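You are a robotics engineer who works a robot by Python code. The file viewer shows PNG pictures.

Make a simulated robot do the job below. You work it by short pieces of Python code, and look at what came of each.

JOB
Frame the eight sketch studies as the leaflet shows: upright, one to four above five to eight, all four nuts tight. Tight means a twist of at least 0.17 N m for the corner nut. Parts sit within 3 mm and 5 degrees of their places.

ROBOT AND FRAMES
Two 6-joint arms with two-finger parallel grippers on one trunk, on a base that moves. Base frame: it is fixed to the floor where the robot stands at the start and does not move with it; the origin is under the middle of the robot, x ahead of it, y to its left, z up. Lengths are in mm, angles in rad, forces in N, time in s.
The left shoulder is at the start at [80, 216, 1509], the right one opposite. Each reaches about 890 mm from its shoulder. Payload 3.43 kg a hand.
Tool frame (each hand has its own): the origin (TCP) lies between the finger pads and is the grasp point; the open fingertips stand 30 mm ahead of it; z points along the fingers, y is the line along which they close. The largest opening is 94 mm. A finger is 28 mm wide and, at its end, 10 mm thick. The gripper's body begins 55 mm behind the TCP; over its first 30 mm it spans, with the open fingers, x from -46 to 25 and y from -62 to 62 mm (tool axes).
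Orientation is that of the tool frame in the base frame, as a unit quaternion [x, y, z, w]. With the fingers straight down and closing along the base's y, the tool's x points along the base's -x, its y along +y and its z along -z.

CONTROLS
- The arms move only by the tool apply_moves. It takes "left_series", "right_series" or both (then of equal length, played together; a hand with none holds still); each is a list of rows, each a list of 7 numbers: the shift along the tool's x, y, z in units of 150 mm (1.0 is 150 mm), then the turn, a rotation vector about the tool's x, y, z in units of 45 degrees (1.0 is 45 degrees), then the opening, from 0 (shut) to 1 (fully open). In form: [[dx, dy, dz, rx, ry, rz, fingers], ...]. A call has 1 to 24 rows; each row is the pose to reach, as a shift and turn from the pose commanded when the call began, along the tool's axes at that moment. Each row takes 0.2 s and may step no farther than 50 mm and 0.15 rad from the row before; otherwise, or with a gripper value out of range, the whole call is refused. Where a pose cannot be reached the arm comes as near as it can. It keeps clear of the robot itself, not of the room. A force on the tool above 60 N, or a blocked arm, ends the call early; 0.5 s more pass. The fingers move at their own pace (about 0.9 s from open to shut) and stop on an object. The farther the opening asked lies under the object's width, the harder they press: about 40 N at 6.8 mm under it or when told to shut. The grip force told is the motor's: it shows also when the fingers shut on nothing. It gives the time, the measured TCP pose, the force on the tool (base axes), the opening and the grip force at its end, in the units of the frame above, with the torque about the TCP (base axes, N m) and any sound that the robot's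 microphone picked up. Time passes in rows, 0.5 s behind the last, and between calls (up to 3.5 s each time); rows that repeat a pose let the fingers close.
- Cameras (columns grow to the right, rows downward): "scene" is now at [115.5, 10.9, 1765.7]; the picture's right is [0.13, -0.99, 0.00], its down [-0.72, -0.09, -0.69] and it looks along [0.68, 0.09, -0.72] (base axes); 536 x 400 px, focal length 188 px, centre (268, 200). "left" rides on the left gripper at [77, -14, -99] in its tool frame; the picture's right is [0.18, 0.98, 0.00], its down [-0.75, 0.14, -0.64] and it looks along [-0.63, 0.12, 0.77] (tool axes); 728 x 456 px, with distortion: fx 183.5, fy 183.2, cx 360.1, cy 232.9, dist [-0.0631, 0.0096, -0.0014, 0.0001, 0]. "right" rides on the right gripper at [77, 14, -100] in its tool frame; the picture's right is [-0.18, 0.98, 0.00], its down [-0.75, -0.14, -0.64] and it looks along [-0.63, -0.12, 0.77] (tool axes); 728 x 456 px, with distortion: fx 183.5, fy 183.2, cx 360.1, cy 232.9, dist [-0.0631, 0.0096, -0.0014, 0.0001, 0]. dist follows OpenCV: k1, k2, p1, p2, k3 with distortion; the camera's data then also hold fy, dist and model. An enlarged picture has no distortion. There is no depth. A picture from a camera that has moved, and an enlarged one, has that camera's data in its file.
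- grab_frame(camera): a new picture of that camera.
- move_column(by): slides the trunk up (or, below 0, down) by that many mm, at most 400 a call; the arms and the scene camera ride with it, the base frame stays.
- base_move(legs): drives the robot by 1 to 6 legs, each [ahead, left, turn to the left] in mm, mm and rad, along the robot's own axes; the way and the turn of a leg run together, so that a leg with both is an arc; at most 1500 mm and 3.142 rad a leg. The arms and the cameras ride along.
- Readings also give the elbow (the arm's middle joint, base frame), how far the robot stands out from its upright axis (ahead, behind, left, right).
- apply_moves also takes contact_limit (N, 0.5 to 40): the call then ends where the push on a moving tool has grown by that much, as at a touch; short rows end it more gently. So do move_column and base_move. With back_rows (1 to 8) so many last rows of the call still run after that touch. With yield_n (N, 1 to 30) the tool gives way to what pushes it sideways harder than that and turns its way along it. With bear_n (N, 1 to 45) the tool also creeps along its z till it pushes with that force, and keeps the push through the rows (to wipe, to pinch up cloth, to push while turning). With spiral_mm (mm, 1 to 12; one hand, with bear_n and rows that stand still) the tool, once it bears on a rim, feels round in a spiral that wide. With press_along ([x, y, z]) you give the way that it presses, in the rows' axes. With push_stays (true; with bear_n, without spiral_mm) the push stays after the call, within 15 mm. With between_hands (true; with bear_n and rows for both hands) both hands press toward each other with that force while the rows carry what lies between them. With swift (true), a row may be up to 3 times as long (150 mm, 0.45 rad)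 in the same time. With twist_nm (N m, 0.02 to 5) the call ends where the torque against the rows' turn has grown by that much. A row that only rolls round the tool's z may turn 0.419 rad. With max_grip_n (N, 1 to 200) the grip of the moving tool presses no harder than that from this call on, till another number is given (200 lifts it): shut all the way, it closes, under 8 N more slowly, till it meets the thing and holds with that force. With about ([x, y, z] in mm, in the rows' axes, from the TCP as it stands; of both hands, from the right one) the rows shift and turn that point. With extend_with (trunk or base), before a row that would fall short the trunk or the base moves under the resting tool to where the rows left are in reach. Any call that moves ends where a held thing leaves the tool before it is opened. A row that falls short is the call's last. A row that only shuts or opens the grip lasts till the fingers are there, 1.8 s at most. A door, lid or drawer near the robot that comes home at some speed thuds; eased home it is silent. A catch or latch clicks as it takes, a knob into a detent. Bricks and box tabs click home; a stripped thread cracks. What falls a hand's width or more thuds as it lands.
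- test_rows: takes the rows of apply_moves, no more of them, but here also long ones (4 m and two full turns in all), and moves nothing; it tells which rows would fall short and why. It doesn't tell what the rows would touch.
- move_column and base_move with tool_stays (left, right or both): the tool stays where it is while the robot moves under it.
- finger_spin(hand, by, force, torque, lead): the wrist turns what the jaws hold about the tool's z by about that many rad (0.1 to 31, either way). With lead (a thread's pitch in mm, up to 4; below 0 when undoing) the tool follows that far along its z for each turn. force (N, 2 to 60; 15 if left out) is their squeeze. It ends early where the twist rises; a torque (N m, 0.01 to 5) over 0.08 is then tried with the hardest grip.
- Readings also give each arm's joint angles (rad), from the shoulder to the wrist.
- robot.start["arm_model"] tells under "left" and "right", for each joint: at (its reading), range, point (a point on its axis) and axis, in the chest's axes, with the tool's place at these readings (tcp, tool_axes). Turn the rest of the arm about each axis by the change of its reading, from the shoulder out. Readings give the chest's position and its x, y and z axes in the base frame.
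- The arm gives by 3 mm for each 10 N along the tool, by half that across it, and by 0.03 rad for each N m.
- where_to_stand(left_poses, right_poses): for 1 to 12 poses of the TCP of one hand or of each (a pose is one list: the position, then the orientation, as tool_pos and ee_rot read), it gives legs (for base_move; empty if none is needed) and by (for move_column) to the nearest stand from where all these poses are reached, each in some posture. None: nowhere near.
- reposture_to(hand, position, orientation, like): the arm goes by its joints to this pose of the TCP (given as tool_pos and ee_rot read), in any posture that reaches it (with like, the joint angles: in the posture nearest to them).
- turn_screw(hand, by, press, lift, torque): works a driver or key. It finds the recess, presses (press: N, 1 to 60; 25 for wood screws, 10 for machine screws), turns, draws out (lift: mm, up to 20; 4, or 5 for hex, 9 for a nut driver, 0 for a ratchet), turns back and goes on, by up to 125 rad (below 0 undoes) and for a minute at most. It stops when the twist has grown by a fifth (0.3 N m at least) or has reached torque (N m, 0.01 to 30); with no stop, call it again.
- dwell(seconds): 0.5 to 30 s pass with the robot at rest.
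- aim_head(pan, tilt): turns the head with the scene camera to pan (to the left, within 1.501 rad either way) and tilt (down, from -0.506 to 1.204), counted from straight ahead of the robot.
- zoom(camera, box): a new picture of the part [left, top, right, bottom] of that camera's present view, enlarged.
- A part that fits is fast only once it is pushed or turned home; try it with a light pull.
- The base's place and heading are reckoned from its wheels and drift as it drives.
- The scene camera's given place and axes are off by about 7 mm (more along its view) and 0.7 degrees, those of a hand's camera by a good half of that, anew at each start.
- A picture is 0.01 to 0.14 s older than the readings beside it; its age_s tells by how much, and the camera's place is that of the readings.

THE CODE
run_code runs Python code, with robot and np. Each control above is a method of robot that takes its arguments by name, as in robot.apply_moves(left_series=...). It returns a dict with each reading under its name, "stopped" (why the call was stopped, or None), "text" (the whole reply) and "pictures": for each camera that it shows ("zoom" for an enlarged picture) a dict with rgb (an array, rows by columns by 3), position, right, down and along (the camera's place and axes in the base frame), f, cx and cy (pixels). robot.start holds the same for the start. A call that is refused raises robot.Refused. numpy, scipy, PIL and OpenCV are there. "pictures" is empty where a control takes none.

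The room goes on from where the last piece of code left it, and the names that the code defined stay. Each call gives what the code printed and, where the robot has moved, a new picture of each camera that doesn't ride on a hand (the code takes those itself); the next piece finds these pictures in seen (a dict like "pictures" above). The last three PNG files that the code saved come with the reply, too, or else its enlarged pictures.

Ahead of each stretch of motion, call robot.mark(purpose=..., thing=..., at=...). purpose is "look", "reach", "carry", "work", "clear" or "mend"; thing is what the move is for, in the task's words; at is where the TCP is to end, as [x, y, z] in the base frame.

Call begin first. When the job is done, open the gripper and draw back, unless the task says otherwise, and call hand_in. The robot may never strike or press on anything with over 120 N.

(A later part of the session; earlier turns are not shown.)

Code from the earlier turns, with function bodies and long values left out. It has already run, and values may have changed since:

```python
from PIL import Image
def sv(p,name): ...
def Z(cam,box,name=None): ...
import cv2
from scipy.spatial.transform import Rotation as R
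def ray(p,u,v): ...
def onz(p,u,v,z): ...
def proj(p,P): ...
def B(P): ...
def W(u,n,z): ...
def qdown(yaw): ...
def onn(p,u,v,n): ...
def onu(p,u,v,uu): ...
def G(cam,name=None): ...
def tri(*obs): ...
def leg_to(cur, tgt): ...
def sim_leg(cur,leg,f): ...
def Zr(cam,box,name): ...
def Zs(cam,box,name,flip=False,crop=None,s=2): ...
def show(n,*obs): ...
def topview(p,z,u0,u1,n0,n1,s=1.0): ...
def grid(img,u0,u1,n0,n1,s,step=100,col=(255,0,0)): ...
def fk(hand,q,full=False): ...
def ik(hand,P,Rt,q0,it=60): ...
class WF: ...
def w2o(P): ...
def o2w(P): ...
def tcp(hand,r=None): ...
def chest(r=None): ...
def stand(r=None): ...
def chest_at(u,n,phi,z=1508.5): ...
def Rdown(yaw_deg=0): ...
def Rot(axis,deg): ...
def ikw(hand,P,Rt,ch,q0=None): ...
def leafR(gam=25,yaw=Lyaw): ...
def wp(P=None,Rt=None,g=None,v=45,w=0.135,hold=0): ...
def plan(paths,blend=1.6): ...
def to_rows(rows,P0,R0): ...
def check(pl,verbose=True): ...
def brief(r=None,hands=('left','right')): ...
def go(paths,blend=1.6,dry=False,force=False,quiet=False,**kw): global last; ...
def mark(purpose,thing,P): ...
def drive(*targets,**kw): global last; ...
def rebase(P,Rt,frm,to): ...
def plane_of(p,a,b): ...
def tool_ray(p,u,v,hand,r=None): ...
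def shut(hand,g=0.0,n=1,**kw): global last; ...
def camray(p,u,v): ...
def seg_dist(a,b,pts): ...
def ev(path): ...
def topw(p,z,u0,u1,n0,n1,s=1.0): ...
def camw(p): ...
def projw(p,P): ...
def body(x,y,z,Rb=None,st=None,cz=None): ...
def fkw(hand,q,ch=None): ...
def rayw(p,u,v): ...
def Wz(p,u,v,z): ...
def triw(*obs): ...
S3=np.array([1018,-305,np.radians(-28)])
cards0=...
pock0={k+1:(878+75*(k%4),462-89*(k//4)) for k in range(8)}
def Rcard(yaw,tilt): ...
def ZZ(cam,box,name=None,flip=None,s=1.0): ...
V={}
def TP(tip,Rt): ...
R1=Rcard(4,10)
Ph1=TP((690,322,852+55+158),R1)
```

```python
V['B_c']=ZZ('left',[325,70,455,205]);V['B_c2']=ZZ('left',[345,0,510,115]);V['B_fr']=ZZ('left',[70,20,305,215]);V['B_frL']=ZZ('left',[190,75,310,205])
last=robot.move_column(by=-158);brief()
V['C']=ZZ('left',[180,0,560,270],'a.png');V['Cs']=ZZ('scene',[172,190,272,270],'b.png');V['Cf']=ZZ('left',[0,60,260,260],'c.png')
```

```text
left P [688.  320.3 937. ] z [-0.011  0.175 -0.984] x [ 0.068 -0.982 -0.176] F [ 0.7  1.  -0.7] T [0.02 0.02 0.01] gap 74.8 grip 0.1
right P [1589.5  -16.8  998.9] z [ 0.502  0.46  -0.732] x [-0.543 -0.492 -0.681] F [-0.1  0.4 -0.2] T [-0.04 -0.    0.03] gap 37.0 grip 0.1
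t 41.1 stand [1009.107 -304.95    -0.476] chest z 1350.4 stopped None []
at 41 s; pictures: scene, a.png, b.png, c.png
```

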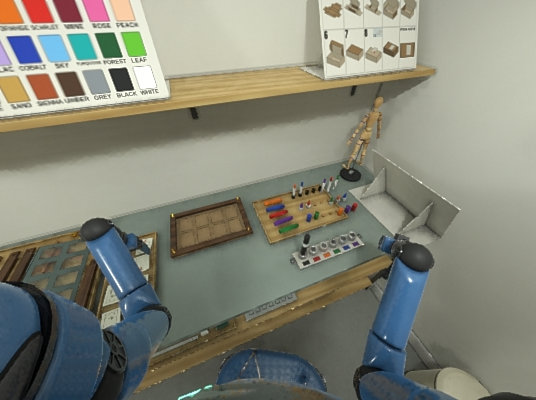

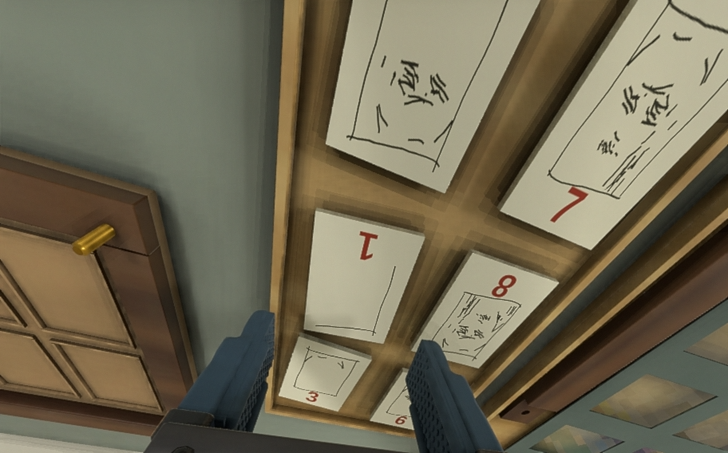

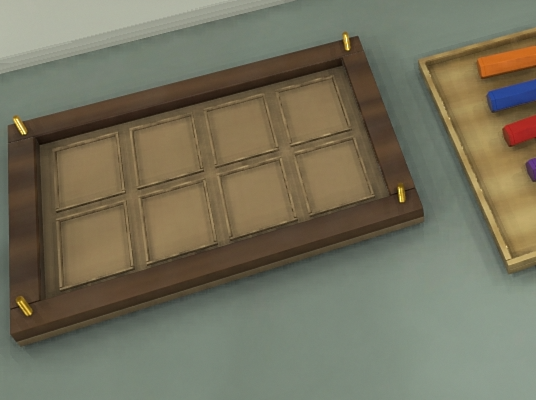

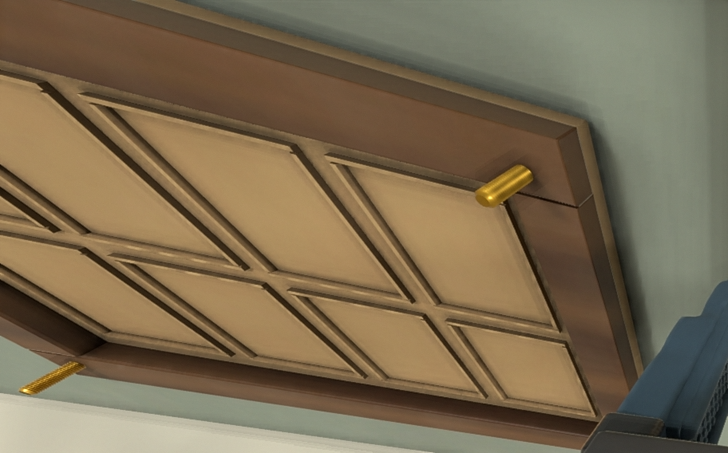

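```python
from scipy.optimize import least_squares
from scipy.ndimage import map_coordinates,gaussian_filter
HE={'left':np.zeros(6),'right':np.zeros(6)}   # camera correction in the tool frame: shift mm, turn rad
def camc(p,he=None,dv=None):
    o,M=camw(p)
    if p.get('cam') in HE:
        he=HE[p['cam']] if he is None else he;Rt=p['tool'][1]
        o=o+Rt@he[:3];M=R.from_rotvec(Rt@he[3:]).as_matrix()@M
    if dv is not None: o=o+dv[:3];M=R.from_rotvec(dv[3:]).as_matrix()@M
    return o,M
def pj(p,P,cam=None):
    o,M=camc(p) if cam is None else cam;q=(np.asarray(P,float)-o)@M;z=np.maximum(q[...,2],1e-3)
    return np.stack([p['cx']+p['f']*q[...,0]/z,p['cy']+p['f']*q[...,1]/z],-1)
def bp(p,uv,z,cam=None):
    o,M=camc(p) if cam is None else cam;uv=np.asarray(uv,float)
    d=np.stack([(uv[...,0]-p['cx'])/p['f'],(uv[...,1]-p['cy'])/p['f'],np.ones(uv.shape[:-1])],-1)@M.T
    return o+d*((z-o[2])/d[...,2])[...,None]
def chan(p,kind):
    k='ch_'+kind
    if k not in p:
        a=np.asarray(p['rgb']).astype(np.float32)
        g={'b':a[...,2],'g':a.mean(-1),'r':a[...,0],'rb':a[...,0]-a[...,2],'gr':a[...,1]-a[...,0]}[kind]
        p[k]=gaussian_filter(g,0.8)
    return p[k]
def find_edge(p,A,Bq,out,kind='b',pol=-1,mm=4,n=14,thr=3,trim=0.1):
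    """edge A-B (world), out = outward unit vector; pol: sign of the gradient going outward"""
    img=chan(p,kind);res=[]
    for t in np.linspace(trim,1-trim,n):
        P=A+(Bq-A)*t;c=pj(p,P);tg=pj(p,P+(Bq-A)*1e-3)-c;tg/=np.linalg.norm(tg);nr=np.array([-tg[1],tg[0]])
        s=(pj(p,P+out*0.5)-c)@nr*2
        if s<0:nr=-nr;s=-s
        L=max(3,s*mm);xs=np.arange(-L,L+.01,0.5);pts=c+xs[:,None]*nr
        if pts.min()<3 or pts[:,0].max()>img.shape[1]-4 or pts[:,1].max()>img.shape[0]-4: continue
        pr=np.mean([map_coordinates(img,[pts[:,1]+k*tg[1],pts[:,0]+k*tg[0]],order=1) for k in (-2,-1,0,1,2)],0)
        g=np.gradient(pr,0.5);g=np.abs(g) if pol==0 else pol*g;i=int(np.argmax(g))
        if g[i]<thr or i==0 or i==len(g)-1: continue
        d=0.5*(g[i-1]-g[i+1])/(g[i-1]-2*g[i]+g[i+1]-1e-9)
        res.append(c+(xs[i]+0.5*d)*nr)
    return np.array(res).reshape(-1,2)
def line_res(p,A,Bq,uv,cam=None):
    a,b=pj(p,np.array([A,Bq]),cam);t=(b-a)/np.linalg.norm(b-a);return (uv-a)@np.array([-t[1],t[0]])
def box_edges(c,yaw,Wd,Ht,zt,t,o):
    Rz=Rot([0,0,1],yaw) if abs(yaw)>1e-9 else np.eye(3);E=[]
    cs=np.array([[-1,-1],[1,-1],[1,1],[-1,1]])*[Wd/2,Ht/2]
    for i,nv in enumerate([(0,-1),(1,0),(0,1),(-1,0)]):
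        a=Rz@np.r_[cs[i],0]+[c[0],c[1],zt];b=Rz@np.r_[cs[(i+1)%4],0]+[c[0],c[1],zt];nv=Rz@np.r_[nv,0]
        if (o-a)@nv>0: a=a-[0,0,t];b=b-[0,0,t]
        E.append((a,b,nv))
    return E
def draw(p,segs,pts=None,name='a.png',s=1.5):
    im=cv2.resize(np.asarray(p['rgb']).astype(np.uint8),None,fx=s,fy=s,interpolation=cv2.INTER_CUBIC)
    f=lambda x:tuple(int(v) for v in np.clip(((np.array(x)+.5)*s-.5)*16,-1e6,1e6))
    for a,b in segs: cv2.line(im,f(pj(p,a)),f(pj(p,b)),(0,120,255),1,cv2.LINE_AA,4)
    if pts is not None:
        for x in pts: cv2.circle(im,f(x),24,(255,0,0),-1,cv2.LINE_AA,4)
    Image.fromarray(im).save(name)
V['C_1']=ZZ('left',[300,110,450,235]);V['C_fing']=ZZ('left',[265,170,460,260],'c.png',s=1.5)
for uvC,uvB in [((314,213),(352,121)),((425,238),(419,138)),((303,329),(341,208)),((384,344),(395,222)),((445,192),(428,106)),((590,249),(517,143))]:
    print(triw((V['C'],*uvC),(V['B'],*uvB)))
CD=dict(W=57,H=73,zt=856,t=6)
cards={k:np.array(v,float) for k,v in cards0.items()}
sg=[e[:2] for k in cards for e in box_edges(cards[k],cards[k][2],57,73,856,6,camc(V['C'])[0])]
draw(V['C'],sg,name='a.png');draw(V['A_cards'],sg,name='b.png')
```

```text
(array([718.7, 281.8, 856. ]), [0.5, 0.5])
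(array([658.1, 278. , 855.8]), [0.0, 0.0])
(array([714.4, 348.1, 867.6]), [0.3, 0.3])
(array([656.7, 348. , 864.4]), [0.1, 0.1])
(array([659.4, 256. , 858.7]), [0.4, 0.4])
(array([578.2, 257.5, 867.9]), [0.5, 0.5])
at 41 s; pictures: c.png, a.png, b.png
```

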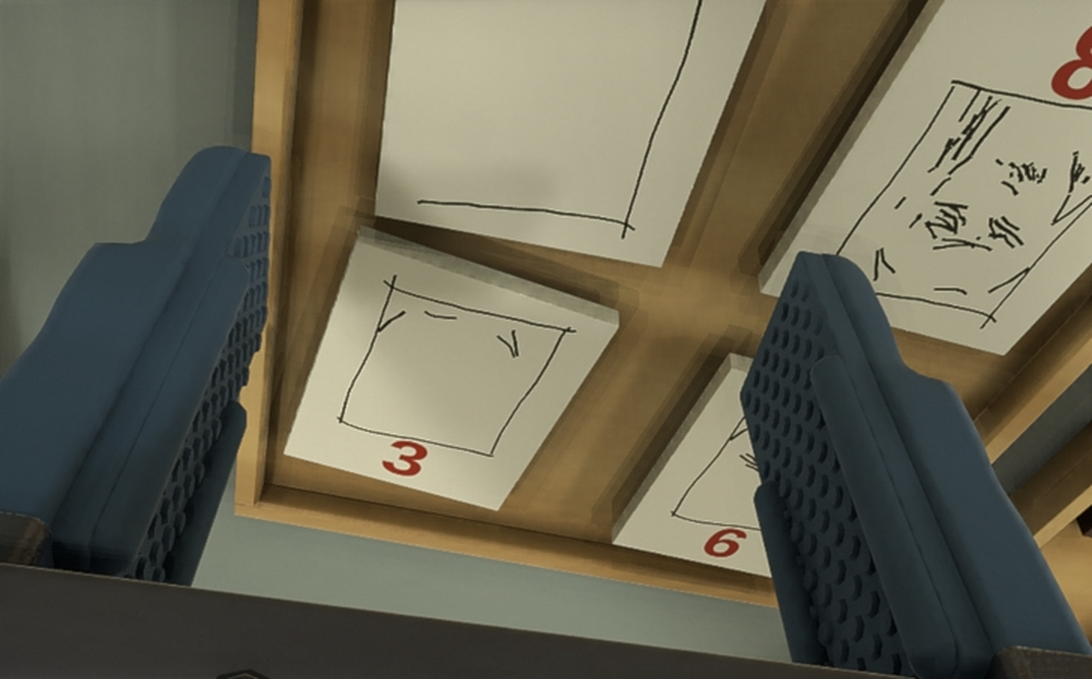

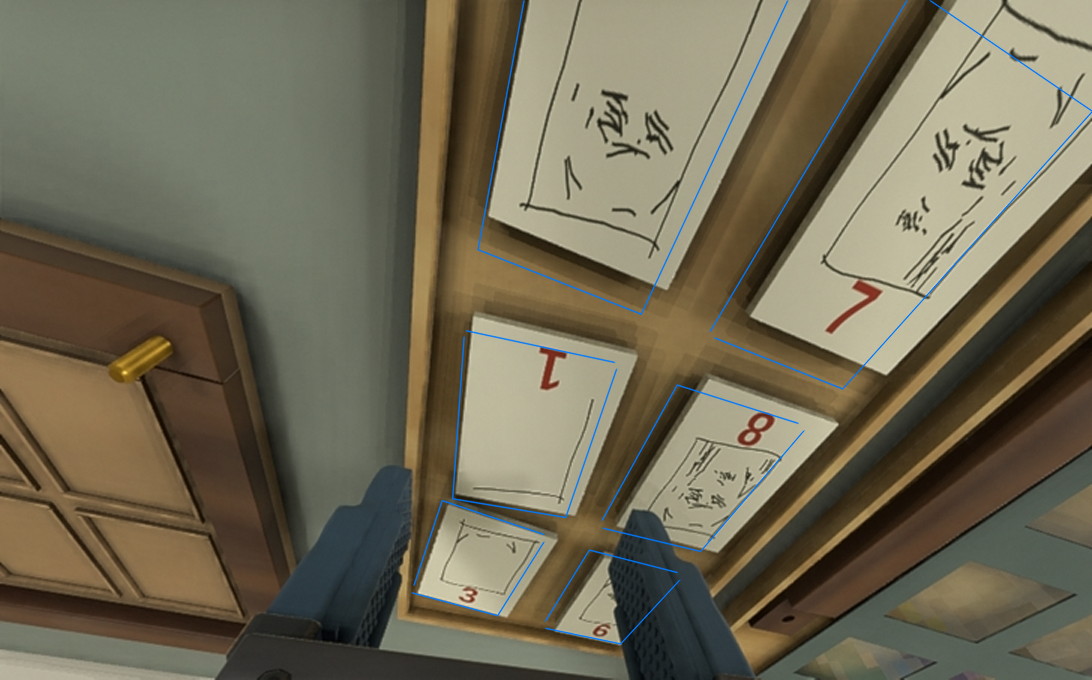

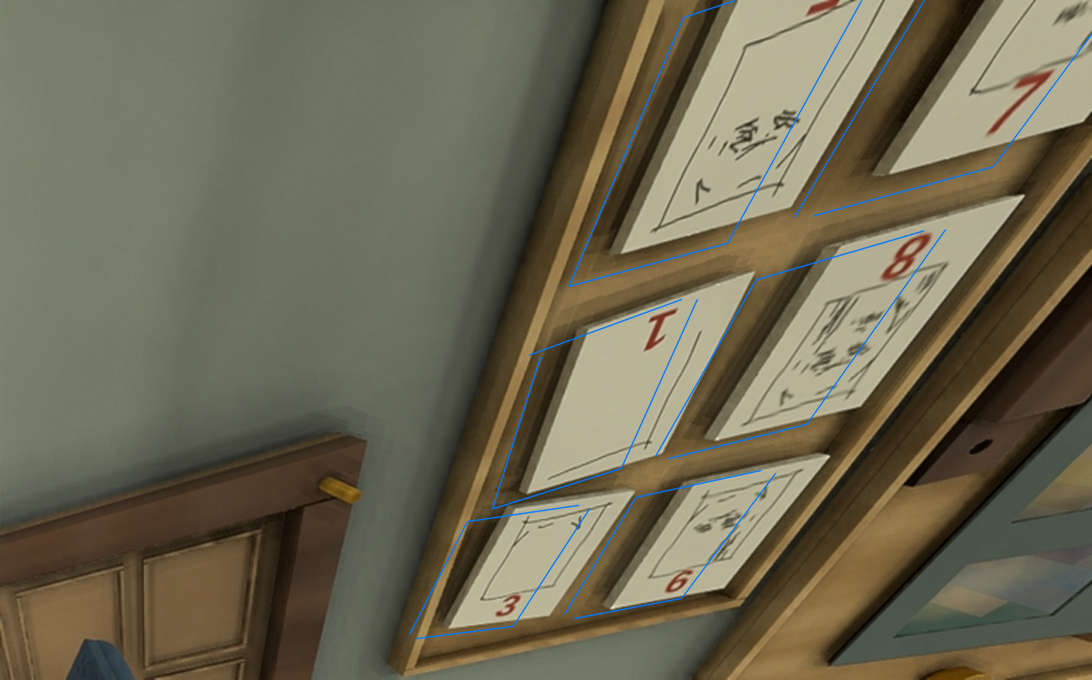

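```python
for k in cards: cards[k]=np.array(cards0[k],float)+[-3,-8,0]
CD=dict(W=56,H=72,zt=865,t=6)
def occl(p,uv,gap=None):
    """True where the own gripper may hide the point"""
    if p.get('cam') not in HE: return np.zeros(len(uv),bool)
    P,Rt=p['tool'];m=np.zeros(p['rgb'].shape[:2],np.uint8);g=p.get('gap',75)/2
    bx=[((-15,15),(s*(g-1),s*(g+11)),(-55,31)) for s in (1,-1)]+[((-15,15),(s*(g-1),s*(g+19)),(-55,14)) for s in (1,-1)]+[((-46,27),(-64,64),(-80,-52))]
    for xs,ys,zs in bx:
        c=np.array([[x,y,z] for x in xs for y in ys for z in zs],float)@Rt.T+P
        cv2.fillConvexPoly(m,cv2.convexHull(np.clip(pj(p,c),-5000,5000).astype(np.int32)),1)
    m=cv2.dilate(m,np.ones((7,7),np.uint8))
    return m[np.clip(uv[:,1].astype(int),0,m.shape[0]-1),np.clip(uv[:,0].astype(int),0,m.shape[1]-1)]>0
for k in V:
    V[k]['gap']=93.8 if k.startswith('A') else 74.8
def card_obs(views,ks,mm):
    obs=[]
    for vn in views:
        p=V[vn];o=camc(p)[0]
        for k in ks:
            for i,(a,b,nv) in enumerate(box_edges(cards[k],cards[k][2],CD['W'],CD['H'],CD['zt'],CD['t'],o)):
                uv=find_edge(p,a,b,nv,'b',-1,mm,n=10,thr=6)
                if len(uv): uv=uv[~occl(p,uv)]
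                if len(uv)>=3: obs.append((vn,k,i,uv))
    return obs
def solve_cards(obs,ks,free_he=True):
    grp=sorted({o[0].split('_')[0] for o in obs})
    def unpack(x):
        cs={k:x[4+3*j:7+3*j] for j,k in enumerate(ks)};he=x[4+3*len(ks):10+3*len(ks)]*[1,1,1,.01,.01,.01]
        dv={g:x[10+3*len(ks)+6*j:16+3*len(ks)+6*j]*[1,1,1,.01,.01,.01] for j,g in enumerate(grp)}
        return x[:4],cs,he,dv
    def f(x):
        d,cs,he,dv=unpack(x);r=[];cam={vn:camc(V[vn],he,dv[vn.split('_')[0]]) for vn in {o[0] for o in obs}}
        for vn,k,i,uv in obs:
            a,b,nv=box_edges(cs[k],cs[k][2],*d,cam[vn][0])[i];r.append(line_res(V[vn],a,b,uv,cam[vn])/0.7)
        r.append(he/[2.5,2.5,2.5,.005,.005,.005])
        for g in grp: r.append(dv[g]/[.5,.5,.5,.0015,.0015,.0015])
        return np.concatenate(r)
    x0=np.r_[CD['W'],CD['H'],CD['zt'],CD['t'],np.concatenate([cards[k] for k in ks]),HE['left']/[1,1,1,.01,.01,.01],np.zeros(6*len(grp))]
    s=least_squares(f,x0,loss='soft_l1',max_nfev=25);d,cs,he,dv=unpack(s.x)
    return d,cs,he,dv,np.median(np.abs(s.fun))*0.7
views=['A_cards','A_c13','B','B_c','B_c2','C','C_1']
ks=[1,3,5,6,7,8]
for mm in (5,2.5):
    obs=card_obs(views,ks,mm);d,cs,he,dv,md=solve_cards(obs,ks)
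    CD.update(W=d[0],H=d[1],zt=d[2],t=d[3]);cards.update(cs);HE['left']=he
    print(len(obs),d,he,md,dv);print(cs)
sg=[e[:2] for k in cards for e in box_edges(cards[k],cards[k][2],CD['W'],CD['H'],CD['zt'],CD['t'],camc(V['C'])[0])]
draw(V['C'],sg,np.vstack([o[3] for o in obs if o[0]=='C']),name='a.png')
```

```text
107 [ 56.396  72.761 866.173   3.116] [ 2.087 -3.636  0.522 -0.004 -0.008 -0.003] 0.36164695332910335 {'A': array([-0.134, -0.133,  0.044,  0.001, -0.006, -0.003]), 'B': array([ 3.581, -0.494,  0.147, -0.002,  0.01 ,  0.001]), 'C': array([-0.535,  1.718, -0.199, -0.   , -0.001,  0.001])}
{1: array([690.386, 312.64 ,   3.269]), 3: array([695.709, 396.486, 172.686]), 5: array([690.667, 217.731,  -2.959]), 6: array([608.455, 407.051, 176.725]), 7: array([604.7  , 220.174, 176.926]), 8: array([608.806, 312.492,  -2.027])}
103 [ 56.481  72.95  866.013   1.307] [ 0.388 -1.453  0.365 -0.002  0.002 -0.002] 0.28285426453740864 {'A': array([-0.137, -0.066, -0.331, -0.   , -0.   , -0.   ]), 'B': array([ 0.962, -0.077,  0.981, -0.002,  0.002,  0.   ]), 'C': array([-0.398,  0.148, -0.18 ,  0.003, -0.001,  0.   ])}
{1: array([688.971, 311.436,   3.049]), 3: array([694.379, 394.543, 172.568]), 5: array([688.971, 216.657,  -3.029]), 6: array([608.082, 404.923, 176.651]), 7: array([603.243, 219.166, 176.73 ]), 8: array([607.79 , 311.293,  -2.191])}
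at 41 s; pictures: a.png
```

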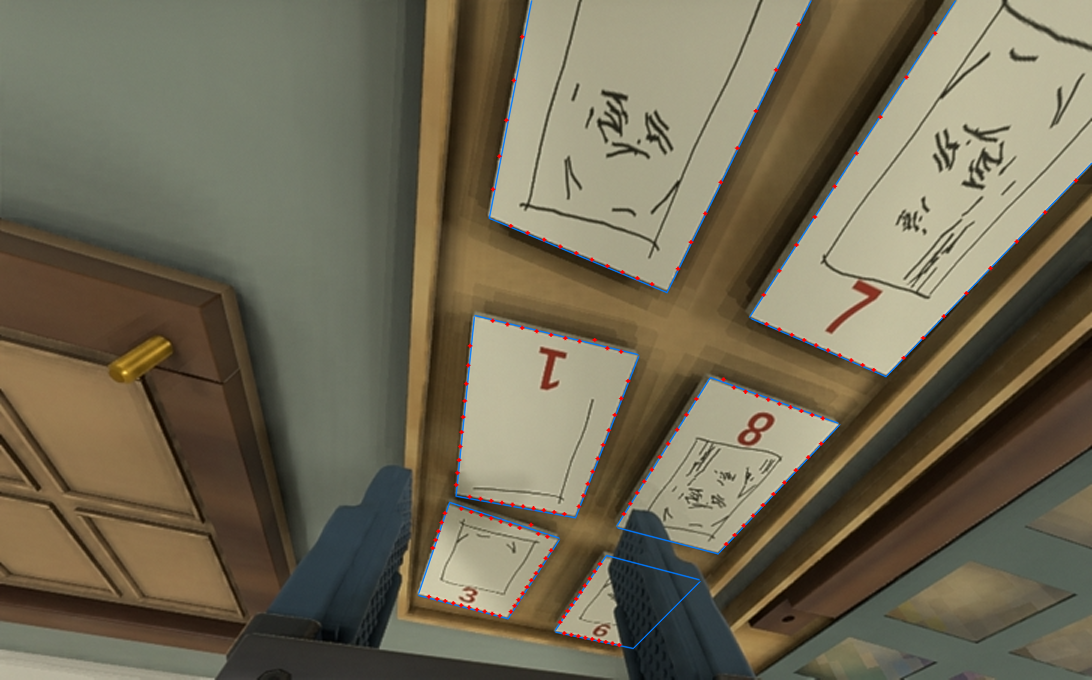

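```python
def find_edge(p,A,Bq,out,kind='b',pol=-1,mm=4,n=14,thr=3,trim=0.1,mode='max',rel=0.25):
    img=chan(p,kind);res=[]
    for t in np.linspace(trim,1-trim,n):
        P=A+(Bq-A)*t;c=pj(p,P);tg=pj(p,P+(Bq-A)*1e-3)-c
        if not np.isfinite(tg).all() or np.linalg.norm(tg)<1e-9: continue
        tg/=np.linalg.norm(tg);nr=np.array([-tg[1],tg[0]])
        s=(pj(p,P+out*0.5)-c)@nr*2
        if s<0:nr=-nr;s=-s
        L=min(60,max(3,s*mm));xs=np.arange(-L,L+.01,0.5);pts=c+xs[:,None]*nr
        if pts.min()<3 or pts[:,0].max()>img.shape[1]-4 or pts[:,1].max()>img.shape[0]-4: continue
        pr=np.mean([map_coordinates(img,[pts[:,1]+k*tg[1],pts[:,0]+k*tg[0]],order=1) for k in (-3,-2,-1,0,1,2,3)],0)
        g=np.gradient(pr,0.5);g=np.abs(g) if pol==0 else pol*g
        pk=[i for i in range(1,len(g)-1) if g[i]>=g[i-1] and g[i]>g[i+1] and g[i]>=max(thr,rel*g.max())]
        if not pk: continue
        i={'max':max(pk,key=lambda j:g[j]),'first':pk[0],'last':pk[-1],'near':min(pk,key=lambda j:abs(xs[j]))}[mode]
        d=0.5*(g[i-1]-g[i+1])/(g[i-1]-2*g[i]+g[i+1]-1e-9)
        res.append(c+(xs[i]+0.5*d)*nr)
    return np.array(res).reshape(-1,2)
def card_obs(views,ks,mm):
    obs=[]
    for vn in views:
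        p=V[vn];o=camc(p)[0]
        for k in ks:
            for i,(a,b,nv) in enumerate(box_edges(cards[k],cards[k][2],CD['W'],CD['H'],CD['zt'],0,o)):
                uv=find_edge(p,a,b,nv,'b',-1,mm,n=10,thr=3,mode='first',rel=0.2)
                if len(uv): uv=uv[~occl(p,uv)]
                if len(uv)>=3: obs.append((vn,k,i,uv))
    return obs
_be=box_edges
def box_edges(c,yaw,Wd,Ht,zt,t,o): return _be(c,yaw,Wd,Ht,zt,0,o)
for mm in (2.5,2):
    obs=card_obs(views,ks,mm);d,cs,he,dv,md=solve_cards(obs,ks)
    CD.update(W=d[0],H=d[1],zt=d[2]);cards.update(cs);HE['left']=he
    print(len(obs),d,he,md,dv);print(cs)
V['C_th']=ZZ('left',[290,110,390,165],'b.png',s=1.5)
p=V['C_fing']
for uv in [(270/1.5,156/1.5),(801/1.5,252/1.5)]:
    P,Rt=p['tool'];o,M=camc(p);dd=Rt.T@M@[(uv[0]-p['cx'])/p['f'],(uv[1]-p['cy'])/p['f'],1];o=Rt.T@(o-P);print(o+dd*(30-o[2])/dd[2])
Image.fromarray(grid(topw(V['B_c'],866,640,760,260,460,4),640,760,260,460,4,step=10)).save('a.png')
```

```text
109 [ 56.291  72.278 867.885 -61.038] [-0.364  0.813 -0.213  0.002 -0.002 -0.   ] 0.21181666008515815 {'A': array([-0.015,  0.063, -0.17 , -0.001,  0.007,  0.003]), 'B': array([ 0.345, -0.782,  0.191,  0.   ,  0.001, -0.001]), 'C': array([-0.32 ,  0.516, -0.018,  0.004, -0.002, -0.001])}
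{1: array([687.753, 313.136,   2.909]), 3: array([693.658, 396.642, 172.239]), 5: array([687.579, 218.752,  -3.12 ]), 6: array([607.919, 407.454, 176.693]), 7: array([602.827, 221.545, 176.574]), 8: array([607.448, 313.141,  -2.045])}
119 [ 55.932  71.817 868.672  12.67 ] [ 0.604  0.251 -0.128  0.003 -0.004 -0.   ] 0.1812435794510815 {'A': array([ 0.066,  0.003,  0.441, -0.   ,  0.   ,  0.   ]), 'B': array([ 0.134, -0.734, -0.667, -0.001,  0.001, -0.   ]), 'C': array([-0.212,  0.716,  0.07 ,  0.003, -0.001, -0.   ])}
{1: array([688.616, 312.041,   2.953]), 3: array([694.383, 395.319, 172.265]), 5: array([688.498, 218.31 ,  -3.078]), 6: array([609.034, 405.674, 176.841]), 7: array([604.289, 221.001, 176.63 ]), 8: array([608.732, 311.984,  -1.978])}
[ 15.43  -39.779  30.   ]
[14.779 36.161 30.   ]
at 41 s; pictures: b.png, a.png
```

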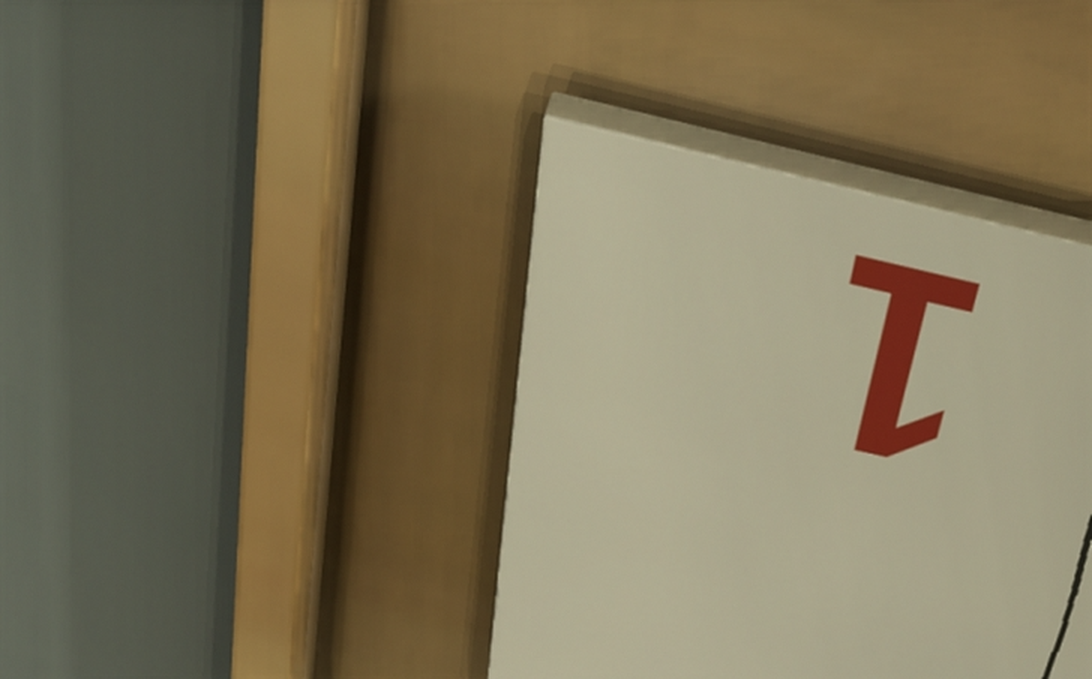

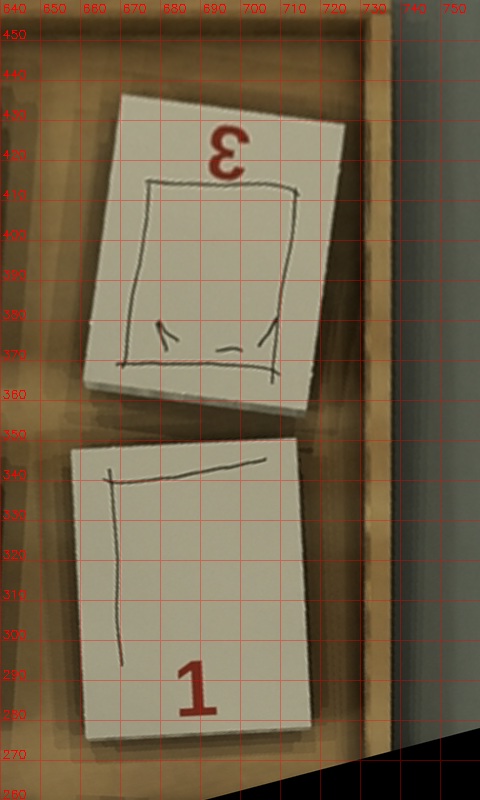

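```python
FING={'left':(V['C_fing'],[(270/1.5,156/1.5),(801/1.5,252/1.5)],74.8)}
def fing_res(he,hand='left'):
    p,uvs,gap=FING[hand];P,Rt=p['tool'];o,M=camc(p,he);o=Rt.T@(o-P);pts=[]
    for uv in uvs:
        dd=Rt.T@M@[(uv[0]-p['cx'])/p['f'],(uv[1]-p['cy'])/p['f'],1];pts.append(o+dd*(30-o[2])/dd[2])
    a,b=pts
    return np.array([(a[1]+b[1])/2/0.15,((a[0]+b[0])/2-13.7)/0.8,(abs(b[1]-a[1])-gap-0.5)/0.6])
def solve_cards(obs,ks):
    grp=sorted({o[0].split('_')[0] for o in obs})
    def unpack(x):
        cs={k:x[3+3*j:6+3*j] for j,k in enumerate(ks)};he=x[3+3*len(ks):9+3*len(ks)]*[1,1,1,.01,.01,.01]
        dv={g:x[9+3*len(ks)+6*j:15+3*len(ks)+6*j]*[1,1,1,.01,.01,.01] for j,g in enumerate(grp)}
        return x[:3],cs,he,dv
    def f(x):
        d,cs,he,dv=unpack(x);r=[];cam={vn:camc(V[vn],he,dv[vn.split('_')[0]]) for vn in {o[0] for o in obs}}
        for vn,k,i,uv in obs:
            a,b,nv=box_edges(cs[k],cs[k][2],*d,0,cam[vn][0])[i];e=line_res(V[vn],a,b,uv,cam[vn])/0.7
            r.append(np.sign(e)*np.sqrt(np.log1p(e*e)))
        r.append(he/[2.5,2.5,2.5,.005,.005,.005]);r.append(fing_res(he))
        for g in grp: r.append(dv[g]/[.5,.5,.5,.0015,.0015,.0015])
        return np.concatenate(r)
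    x0=np.r_[CD['W'],CD['H'],CD['zt'],np.concatenate([cards[k] for k in ks]),HE['left']/[1,1,1,.01,.01,.01],np.zeros(6*len(grp))]
    s=least_squares(f,x0,max_nfev=30);d,cs,he,dv=unpack(s.x)
    return d,cs,he,dv,np.median(np.abs(s.fun))*0.7
obs=card_obs(views,ks,2);d,cs,he,dv,md=solve_cards(obs,ks)
CD.update(W=d[0],H=d[1],zt=d[2]);cards.update(cs);HE['left']=he;print(d,he,md,dv,fing_res(he));print(cs)
def tr(*obs):
    A=np.zeros((3,3));b=np.zeros(3);rs=[]
    for p,u,v in obs:
        o,M=camc(p);d=M@[(u-p['cx'])/p['f'],(v-p['cy'])/p['f'],1];d/=np.linalg.norm(d);Mm=np.eye(3)-np.outer(d,d);A+=Mm;b+=Mm@o;rs.append((o,Mm))
    P=np.linalg.solve(A,b);return P.round(1),[round(float(np.linalg.norm(M@(P-o))),1) for o,M in rs]
p=V['C_th'];top=bp(p,(546/1.5,115/1.5),CD['zt'])
for t in (5,6,7,8,9): print(t,pj(p,top-[0,0,t])*1.5)
print('tray corner',tr((V['C_fing'],236/1.5,516/1.5),(V['B'],307,295),(V['A_cards'],402/1.5,675/1.5)))
print('stud NL top',tr((V['Cf'],486,197),(V['B'],219,138),(V['A_cards'],355/1.5,495/1.5)))
print('wall NL top',tr((V['Cf'],577,127),(V['B'],250,110),(V['A_cards'],366/1.5,441/1.5)))
Image.fromarray(grid(topw(V['B_fr'],862,790,1190,280,560,3),790,1190,280,560,3,step=20)).save('a.png')
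Image.fromarray(grid(topw(V['Cf'],862,790,1190,280,560,3),790,1190,280,560,3,step=20)).save('b.png')
```

```text
[ 56.065  71.98  867.676] [-0.785  1.911  0.562  0.003 -0.005 -0.003] 0.17659346993411312 {'A': array([-0.015, -0.046,  0.58 , -0.001,  0.   ,  0.   ]), 'B': array([ 0.145, -0.697, -0.479, -0.001,  0.   ,  0.   ]), 'C': array([-0.13 ,  0.742, -0.1  ,  0.002, -0.001, -0.   ])} [-0.061  0.436  0.418]
{1: array([686.653, 313.548,   3.097]), 3: array([692.221, 397.025, 172.408]), 5: array([686.779, 219.599,  -2.936]), 6: array([606.634, 407.199, 176.985]), 7: array([602.352, 222.072, 176.784]), 8: array([606.576, 313.315,  -1.835])}
5 [553.589  90.362]
6 [555.065  85.572]
7 [556.527  80.826]
8 [557.975  76.124]
9 [559.41   71.465]
tray corner (array([735.8, 468.1, 861.1]), [0.2, 1.7, 1.6])
stud NL top (array([815.9, 313.5, 893.6]), [1.3, 1.6, 0.5])
wall NL top (array([798. , 297.6, 864.9]), [3.7, 1.7, 3.3])
at 41 s; pictures: a.png, b.png
```

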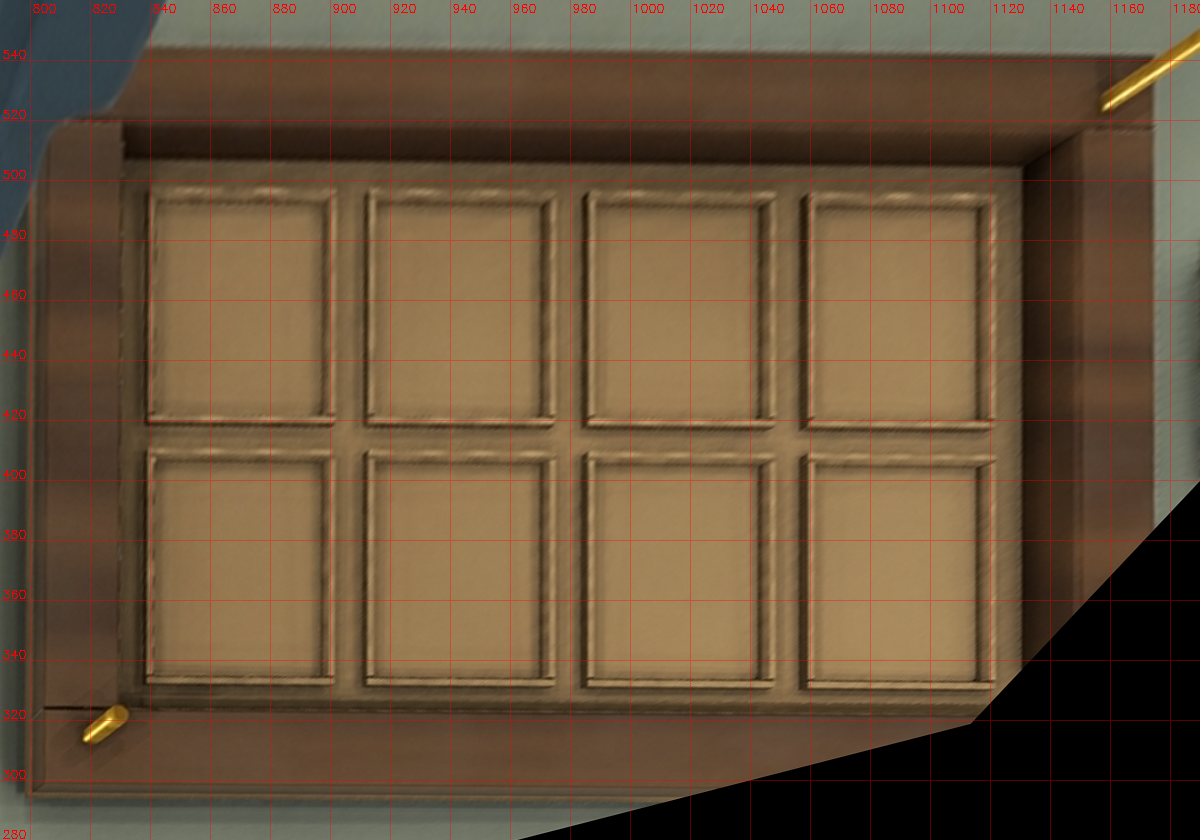

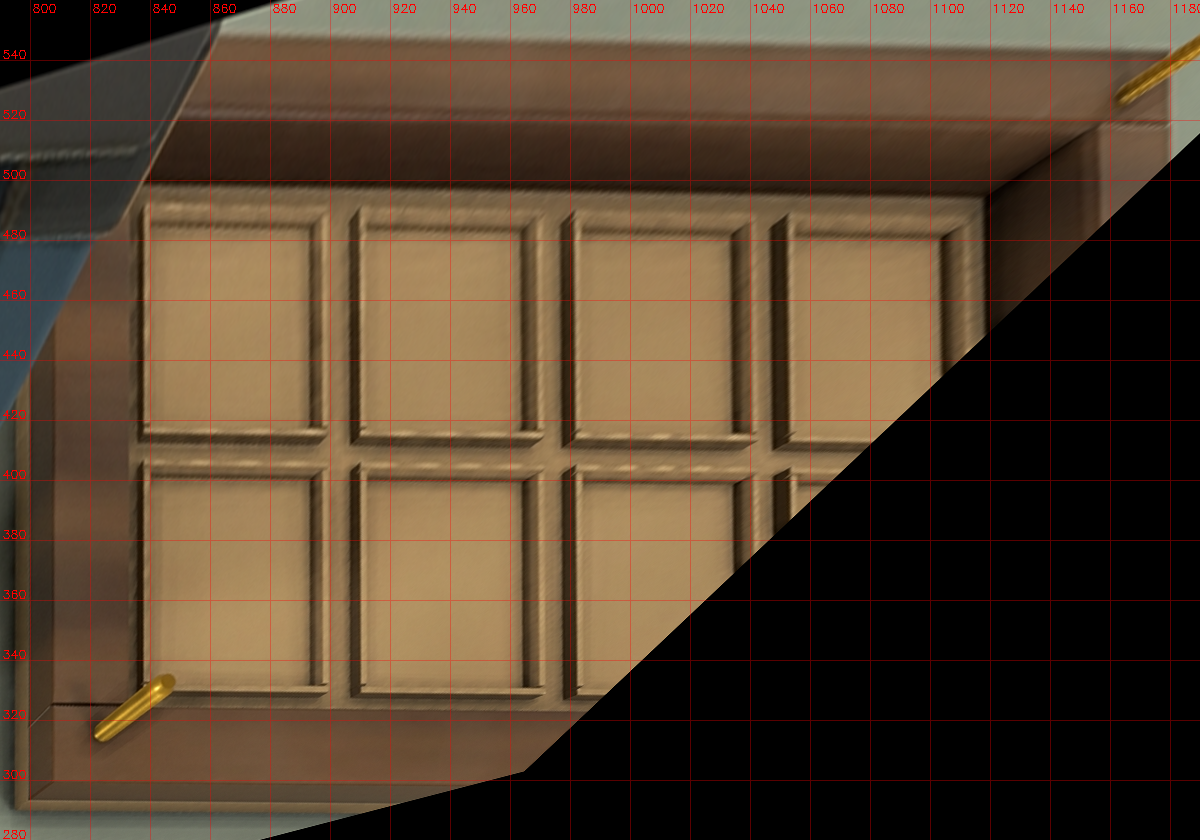

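```python
Image.fromarray(np.asarray(V['A_c13']['rgb']).astype(np.uint8)[::-1,::-1]).resize((1456,906),Image.LANCZOS).save('a.png')
# plane sweep: at which height do the views of the pockets agree?
def topc(p,z,u0,u1,n0,n1,s=1.0,cam=None):
    us=u0+np.arange(int((u1-u0)*s))/s;ns=n1-np.arange(int((n1-n0)*s))/s
    U,N=np.meshgrid(us,ns);Zz=z(U,N) if callable(z) else np.full_like(U,z);m=pj(p,np.stack([U,N,Zz],-1),cam)
    return cv2.remap(np.asarray(p['rgb']).astype(np.uint8),m[...,0].astype(np.float32),m[...,1].astype(np.float32),cv2.INTER_CUBIC)
def hp(a):
    g=a.astype(np.float32).mean(-1);return gaussian_filter(g,1)-gaussian_filter(g,8)
for z in range(848,860):
    a=hp(topc(V['B_fr'],z,850,990,340,500,3));b=hp(topc(V['Cf'],z,850,990,340,500,3));c=hp(topc(V['A_fr'],z,850,990,340,500,3))
    print(z,round(float(np.corrcoef(a.ravel(),b.ravel())[0,1]),3),round(float(np.corrcoef(a.ravel(),c.ravel())[0,1]),3))
print('rim',tr((V['C_fing'],264/1.5,482/1.5),(V['B'],313,288)))
z=ZZ('left',[130,130,260,220],'b.png',flip=True,s=2)
```

```text
848 -0.094 0.036
849 -0.17 0.033
850 -0.251 0.079
851 -0.261 0.152
852 -0.156 0.268
853 0.027 0.351
854 0.217 0.341
855 0.39 0.277
856 0.47 0.141
857 0.458 -0.071
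858 0.452 -0.271
859 0.28 -0.268
rim (array([730.5, 464.9, 850.3]), [0.2, 0.2])
at 41 s; pictures: a.png, b.png
```

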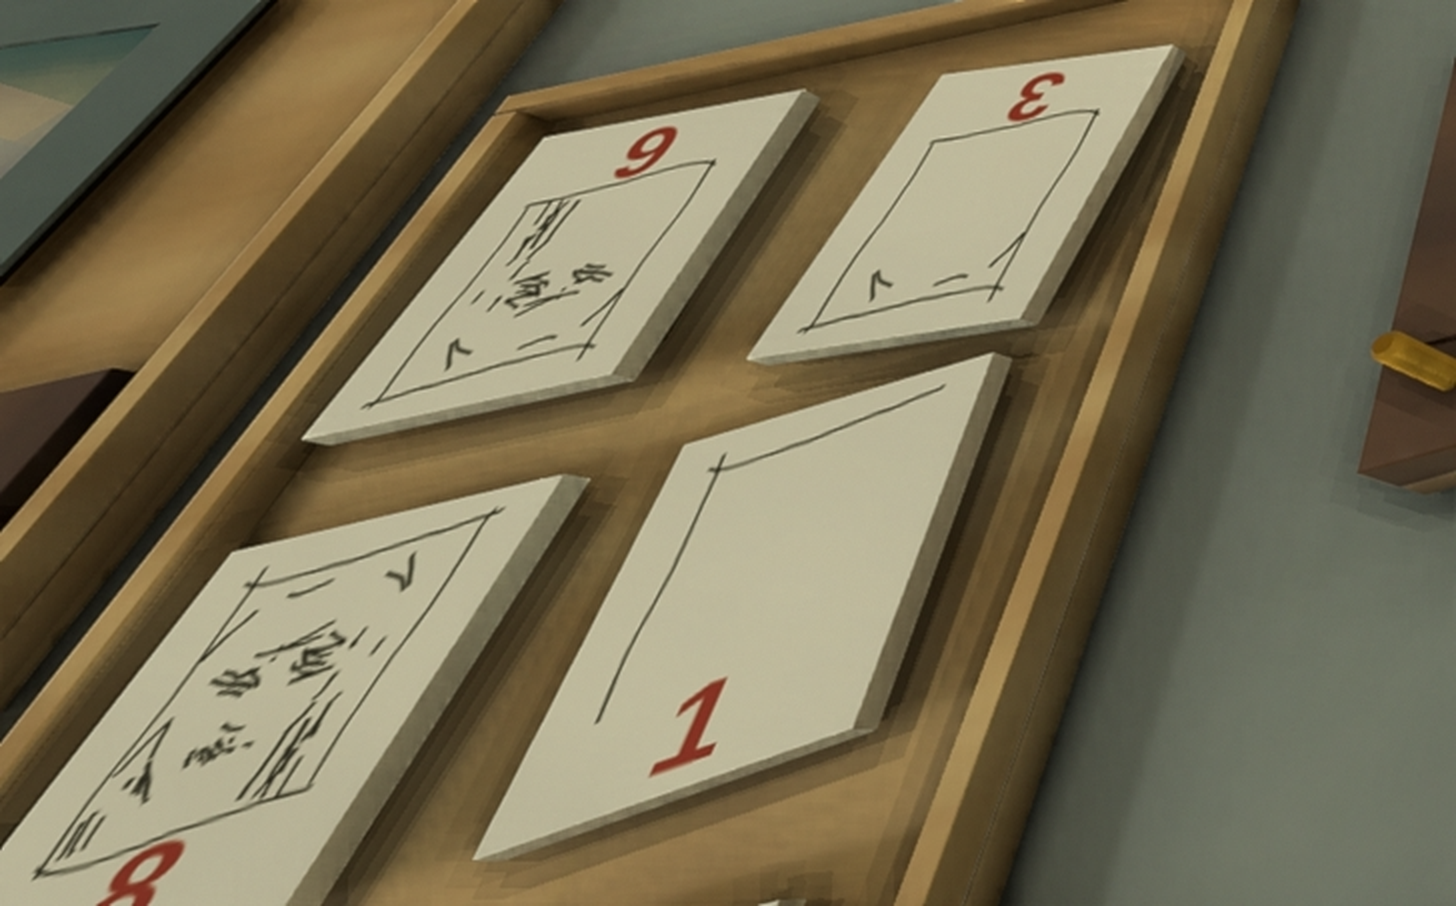

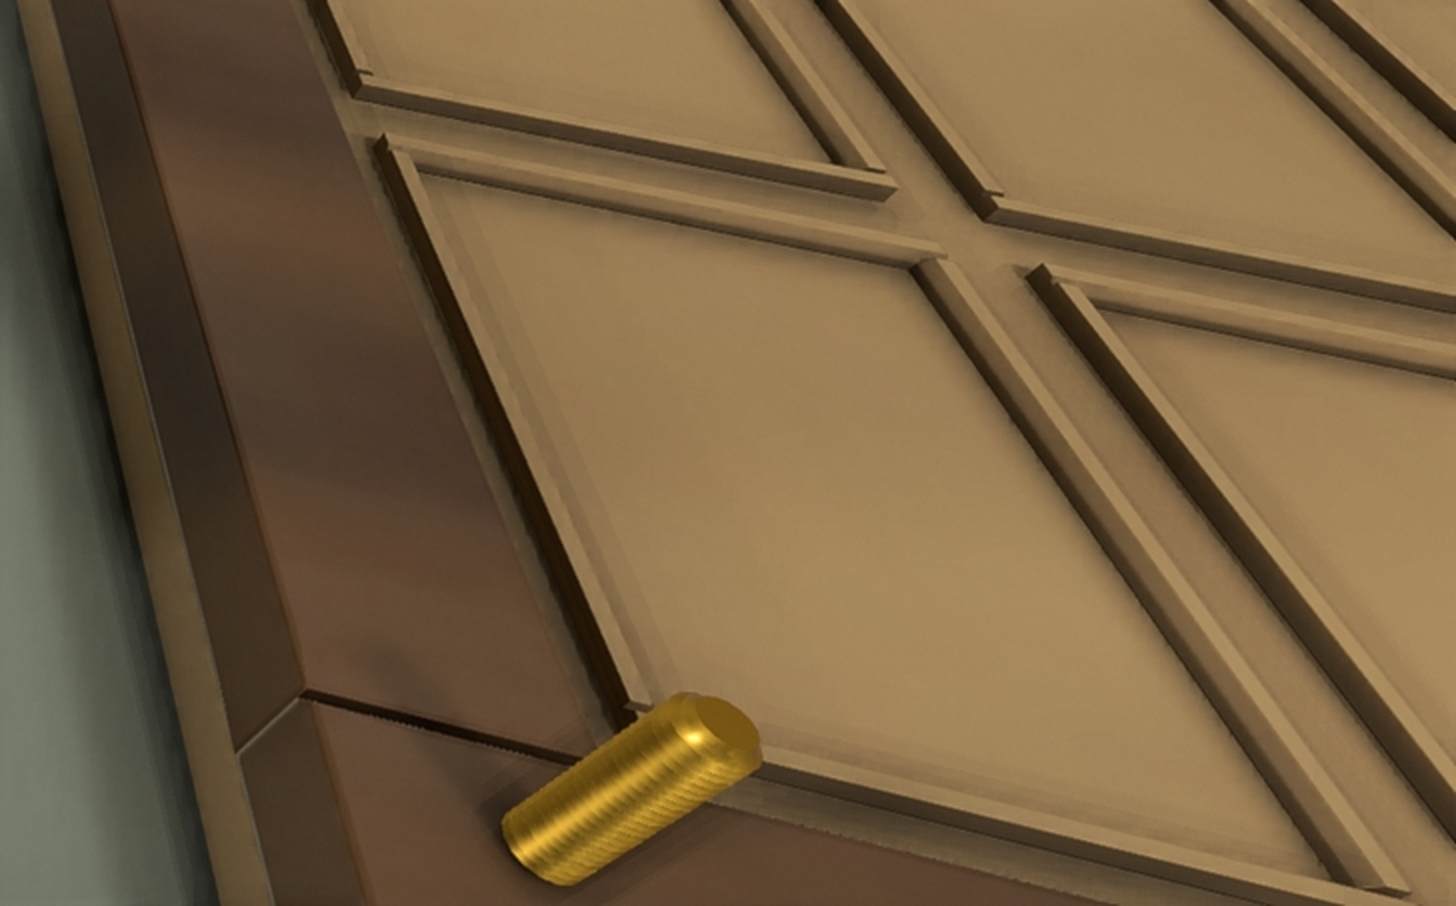

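```python
p=V['C_fing'];P,Rt=p['tool'];o,M=camc(p);ot=Rt.T@(o-P)
for uv in [(270,156),(222,147),(195,157),(170,190),(147,241),(95,246),(40,330),(0,385),(801,252),(850,259),(880,300),(903,368),(948,384),(990,460)]:
    dd=Rt.T@M@[(uv[0]/1.5-p['cx'])/p['f'],(uv[1]/1.5-p['cy'])/p['f'],1];print(uv,(ot+dd*(13.7-ot[0])/dd[0]).round(1))
V['C_rib']=z
FR=dict(u=982.0,n=419.0,yaw=-0.6,zf=854.0,rh=3.0,pu=75.0,pn=89.0,wi=58.0,hi=74.0,rw=2.0,WW=311.0,WH=188.0,wh=17.0,ww=24.0)
def fr2w(P,F=None):
    F=F or FR;c,s=np.cos(np.radians(F['yaw'])),np.sin(np.radians(F['yaw']));P=np.asarray(P,float)
    return np.stack([F['u']+c*P[...,0]-s*P[...,1],F['n']+s*P[...,0]+c*P[...,1],F['zf']+P[...,2]],-1)
def pocket_c(k,F=None):
    F=F or FR;return np.array([((k-1)%4-1.5)*F['pu'],(0.5-(k-1)//4)*F['pn'],0])
def rect(c,w,h,z):
    cs=np.array([[-1,-1],[1,-1],[1,1],[-1,1]])*[w/2,h/2]+c[:2]
    return [(np.r_[cs[i],z],np.r_[cs[(i+1)%4],z],np.array(nv+(0,),float)) for i,nv in enumerate([(0,-1),(1,0),(0,1),(-1,0)])]
def fr_segs(F=None):
    F=F or FR;S=[]
    for k in range(1,9):
        c=pocket_c(k,F);S+=rect(c,F['wi'],F['hi'],F['rh'])+rect(c,F['wi']+2*F['rw'],F['hi']+2*F['rw'],F['rh'])
    z0=np.zeros(3);S+=rect(z0,F['WW'],F['WH'],F['wh'])+rect(z0,F['WW']+2*F['ww'],F['WH']+2*F['ww'],F['wh'])+rect(z0,F['WW'],F['WH'],0)
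    return [(fr2w(a,F),fr2w(b,F)) for a,b,_ in S]
draw(V['B_fr'],fr_segs(),name='a.png',s=2);draw(V['C_rib'],fr_segs(),name='b.png',s=2)
```

```text
(270, 156) [ 13.7 -38.   31.2]
(222, 147) [ 13.7 -44.5  31.4]
(195, 157) [ 13.7 -47.   27.2]
(170, 190) [ 13.7 -47.5  17.3]
(147, 241) [ 13.7 -46.7   4.7]
(95, 246) [ 13.7 -51.6   1.9]
(40, 330) [ 13.7 -51.5 -14.9]
(0, 385) [ 13.7 -51.7 -24. ]
(801, 252) [13.7 37.9 30.2]
(850, 259) [13.7 45.5 30.7]
(880, 300) [13.7 47.1 20.1]
(903, 368) [13.7 45.6  3.8]
(948, 384) [13.7 51.   1.8]
(990, 460) [ 13.7  51.2 -12.5]
at 41 s; pictures: a.png, b.png
```

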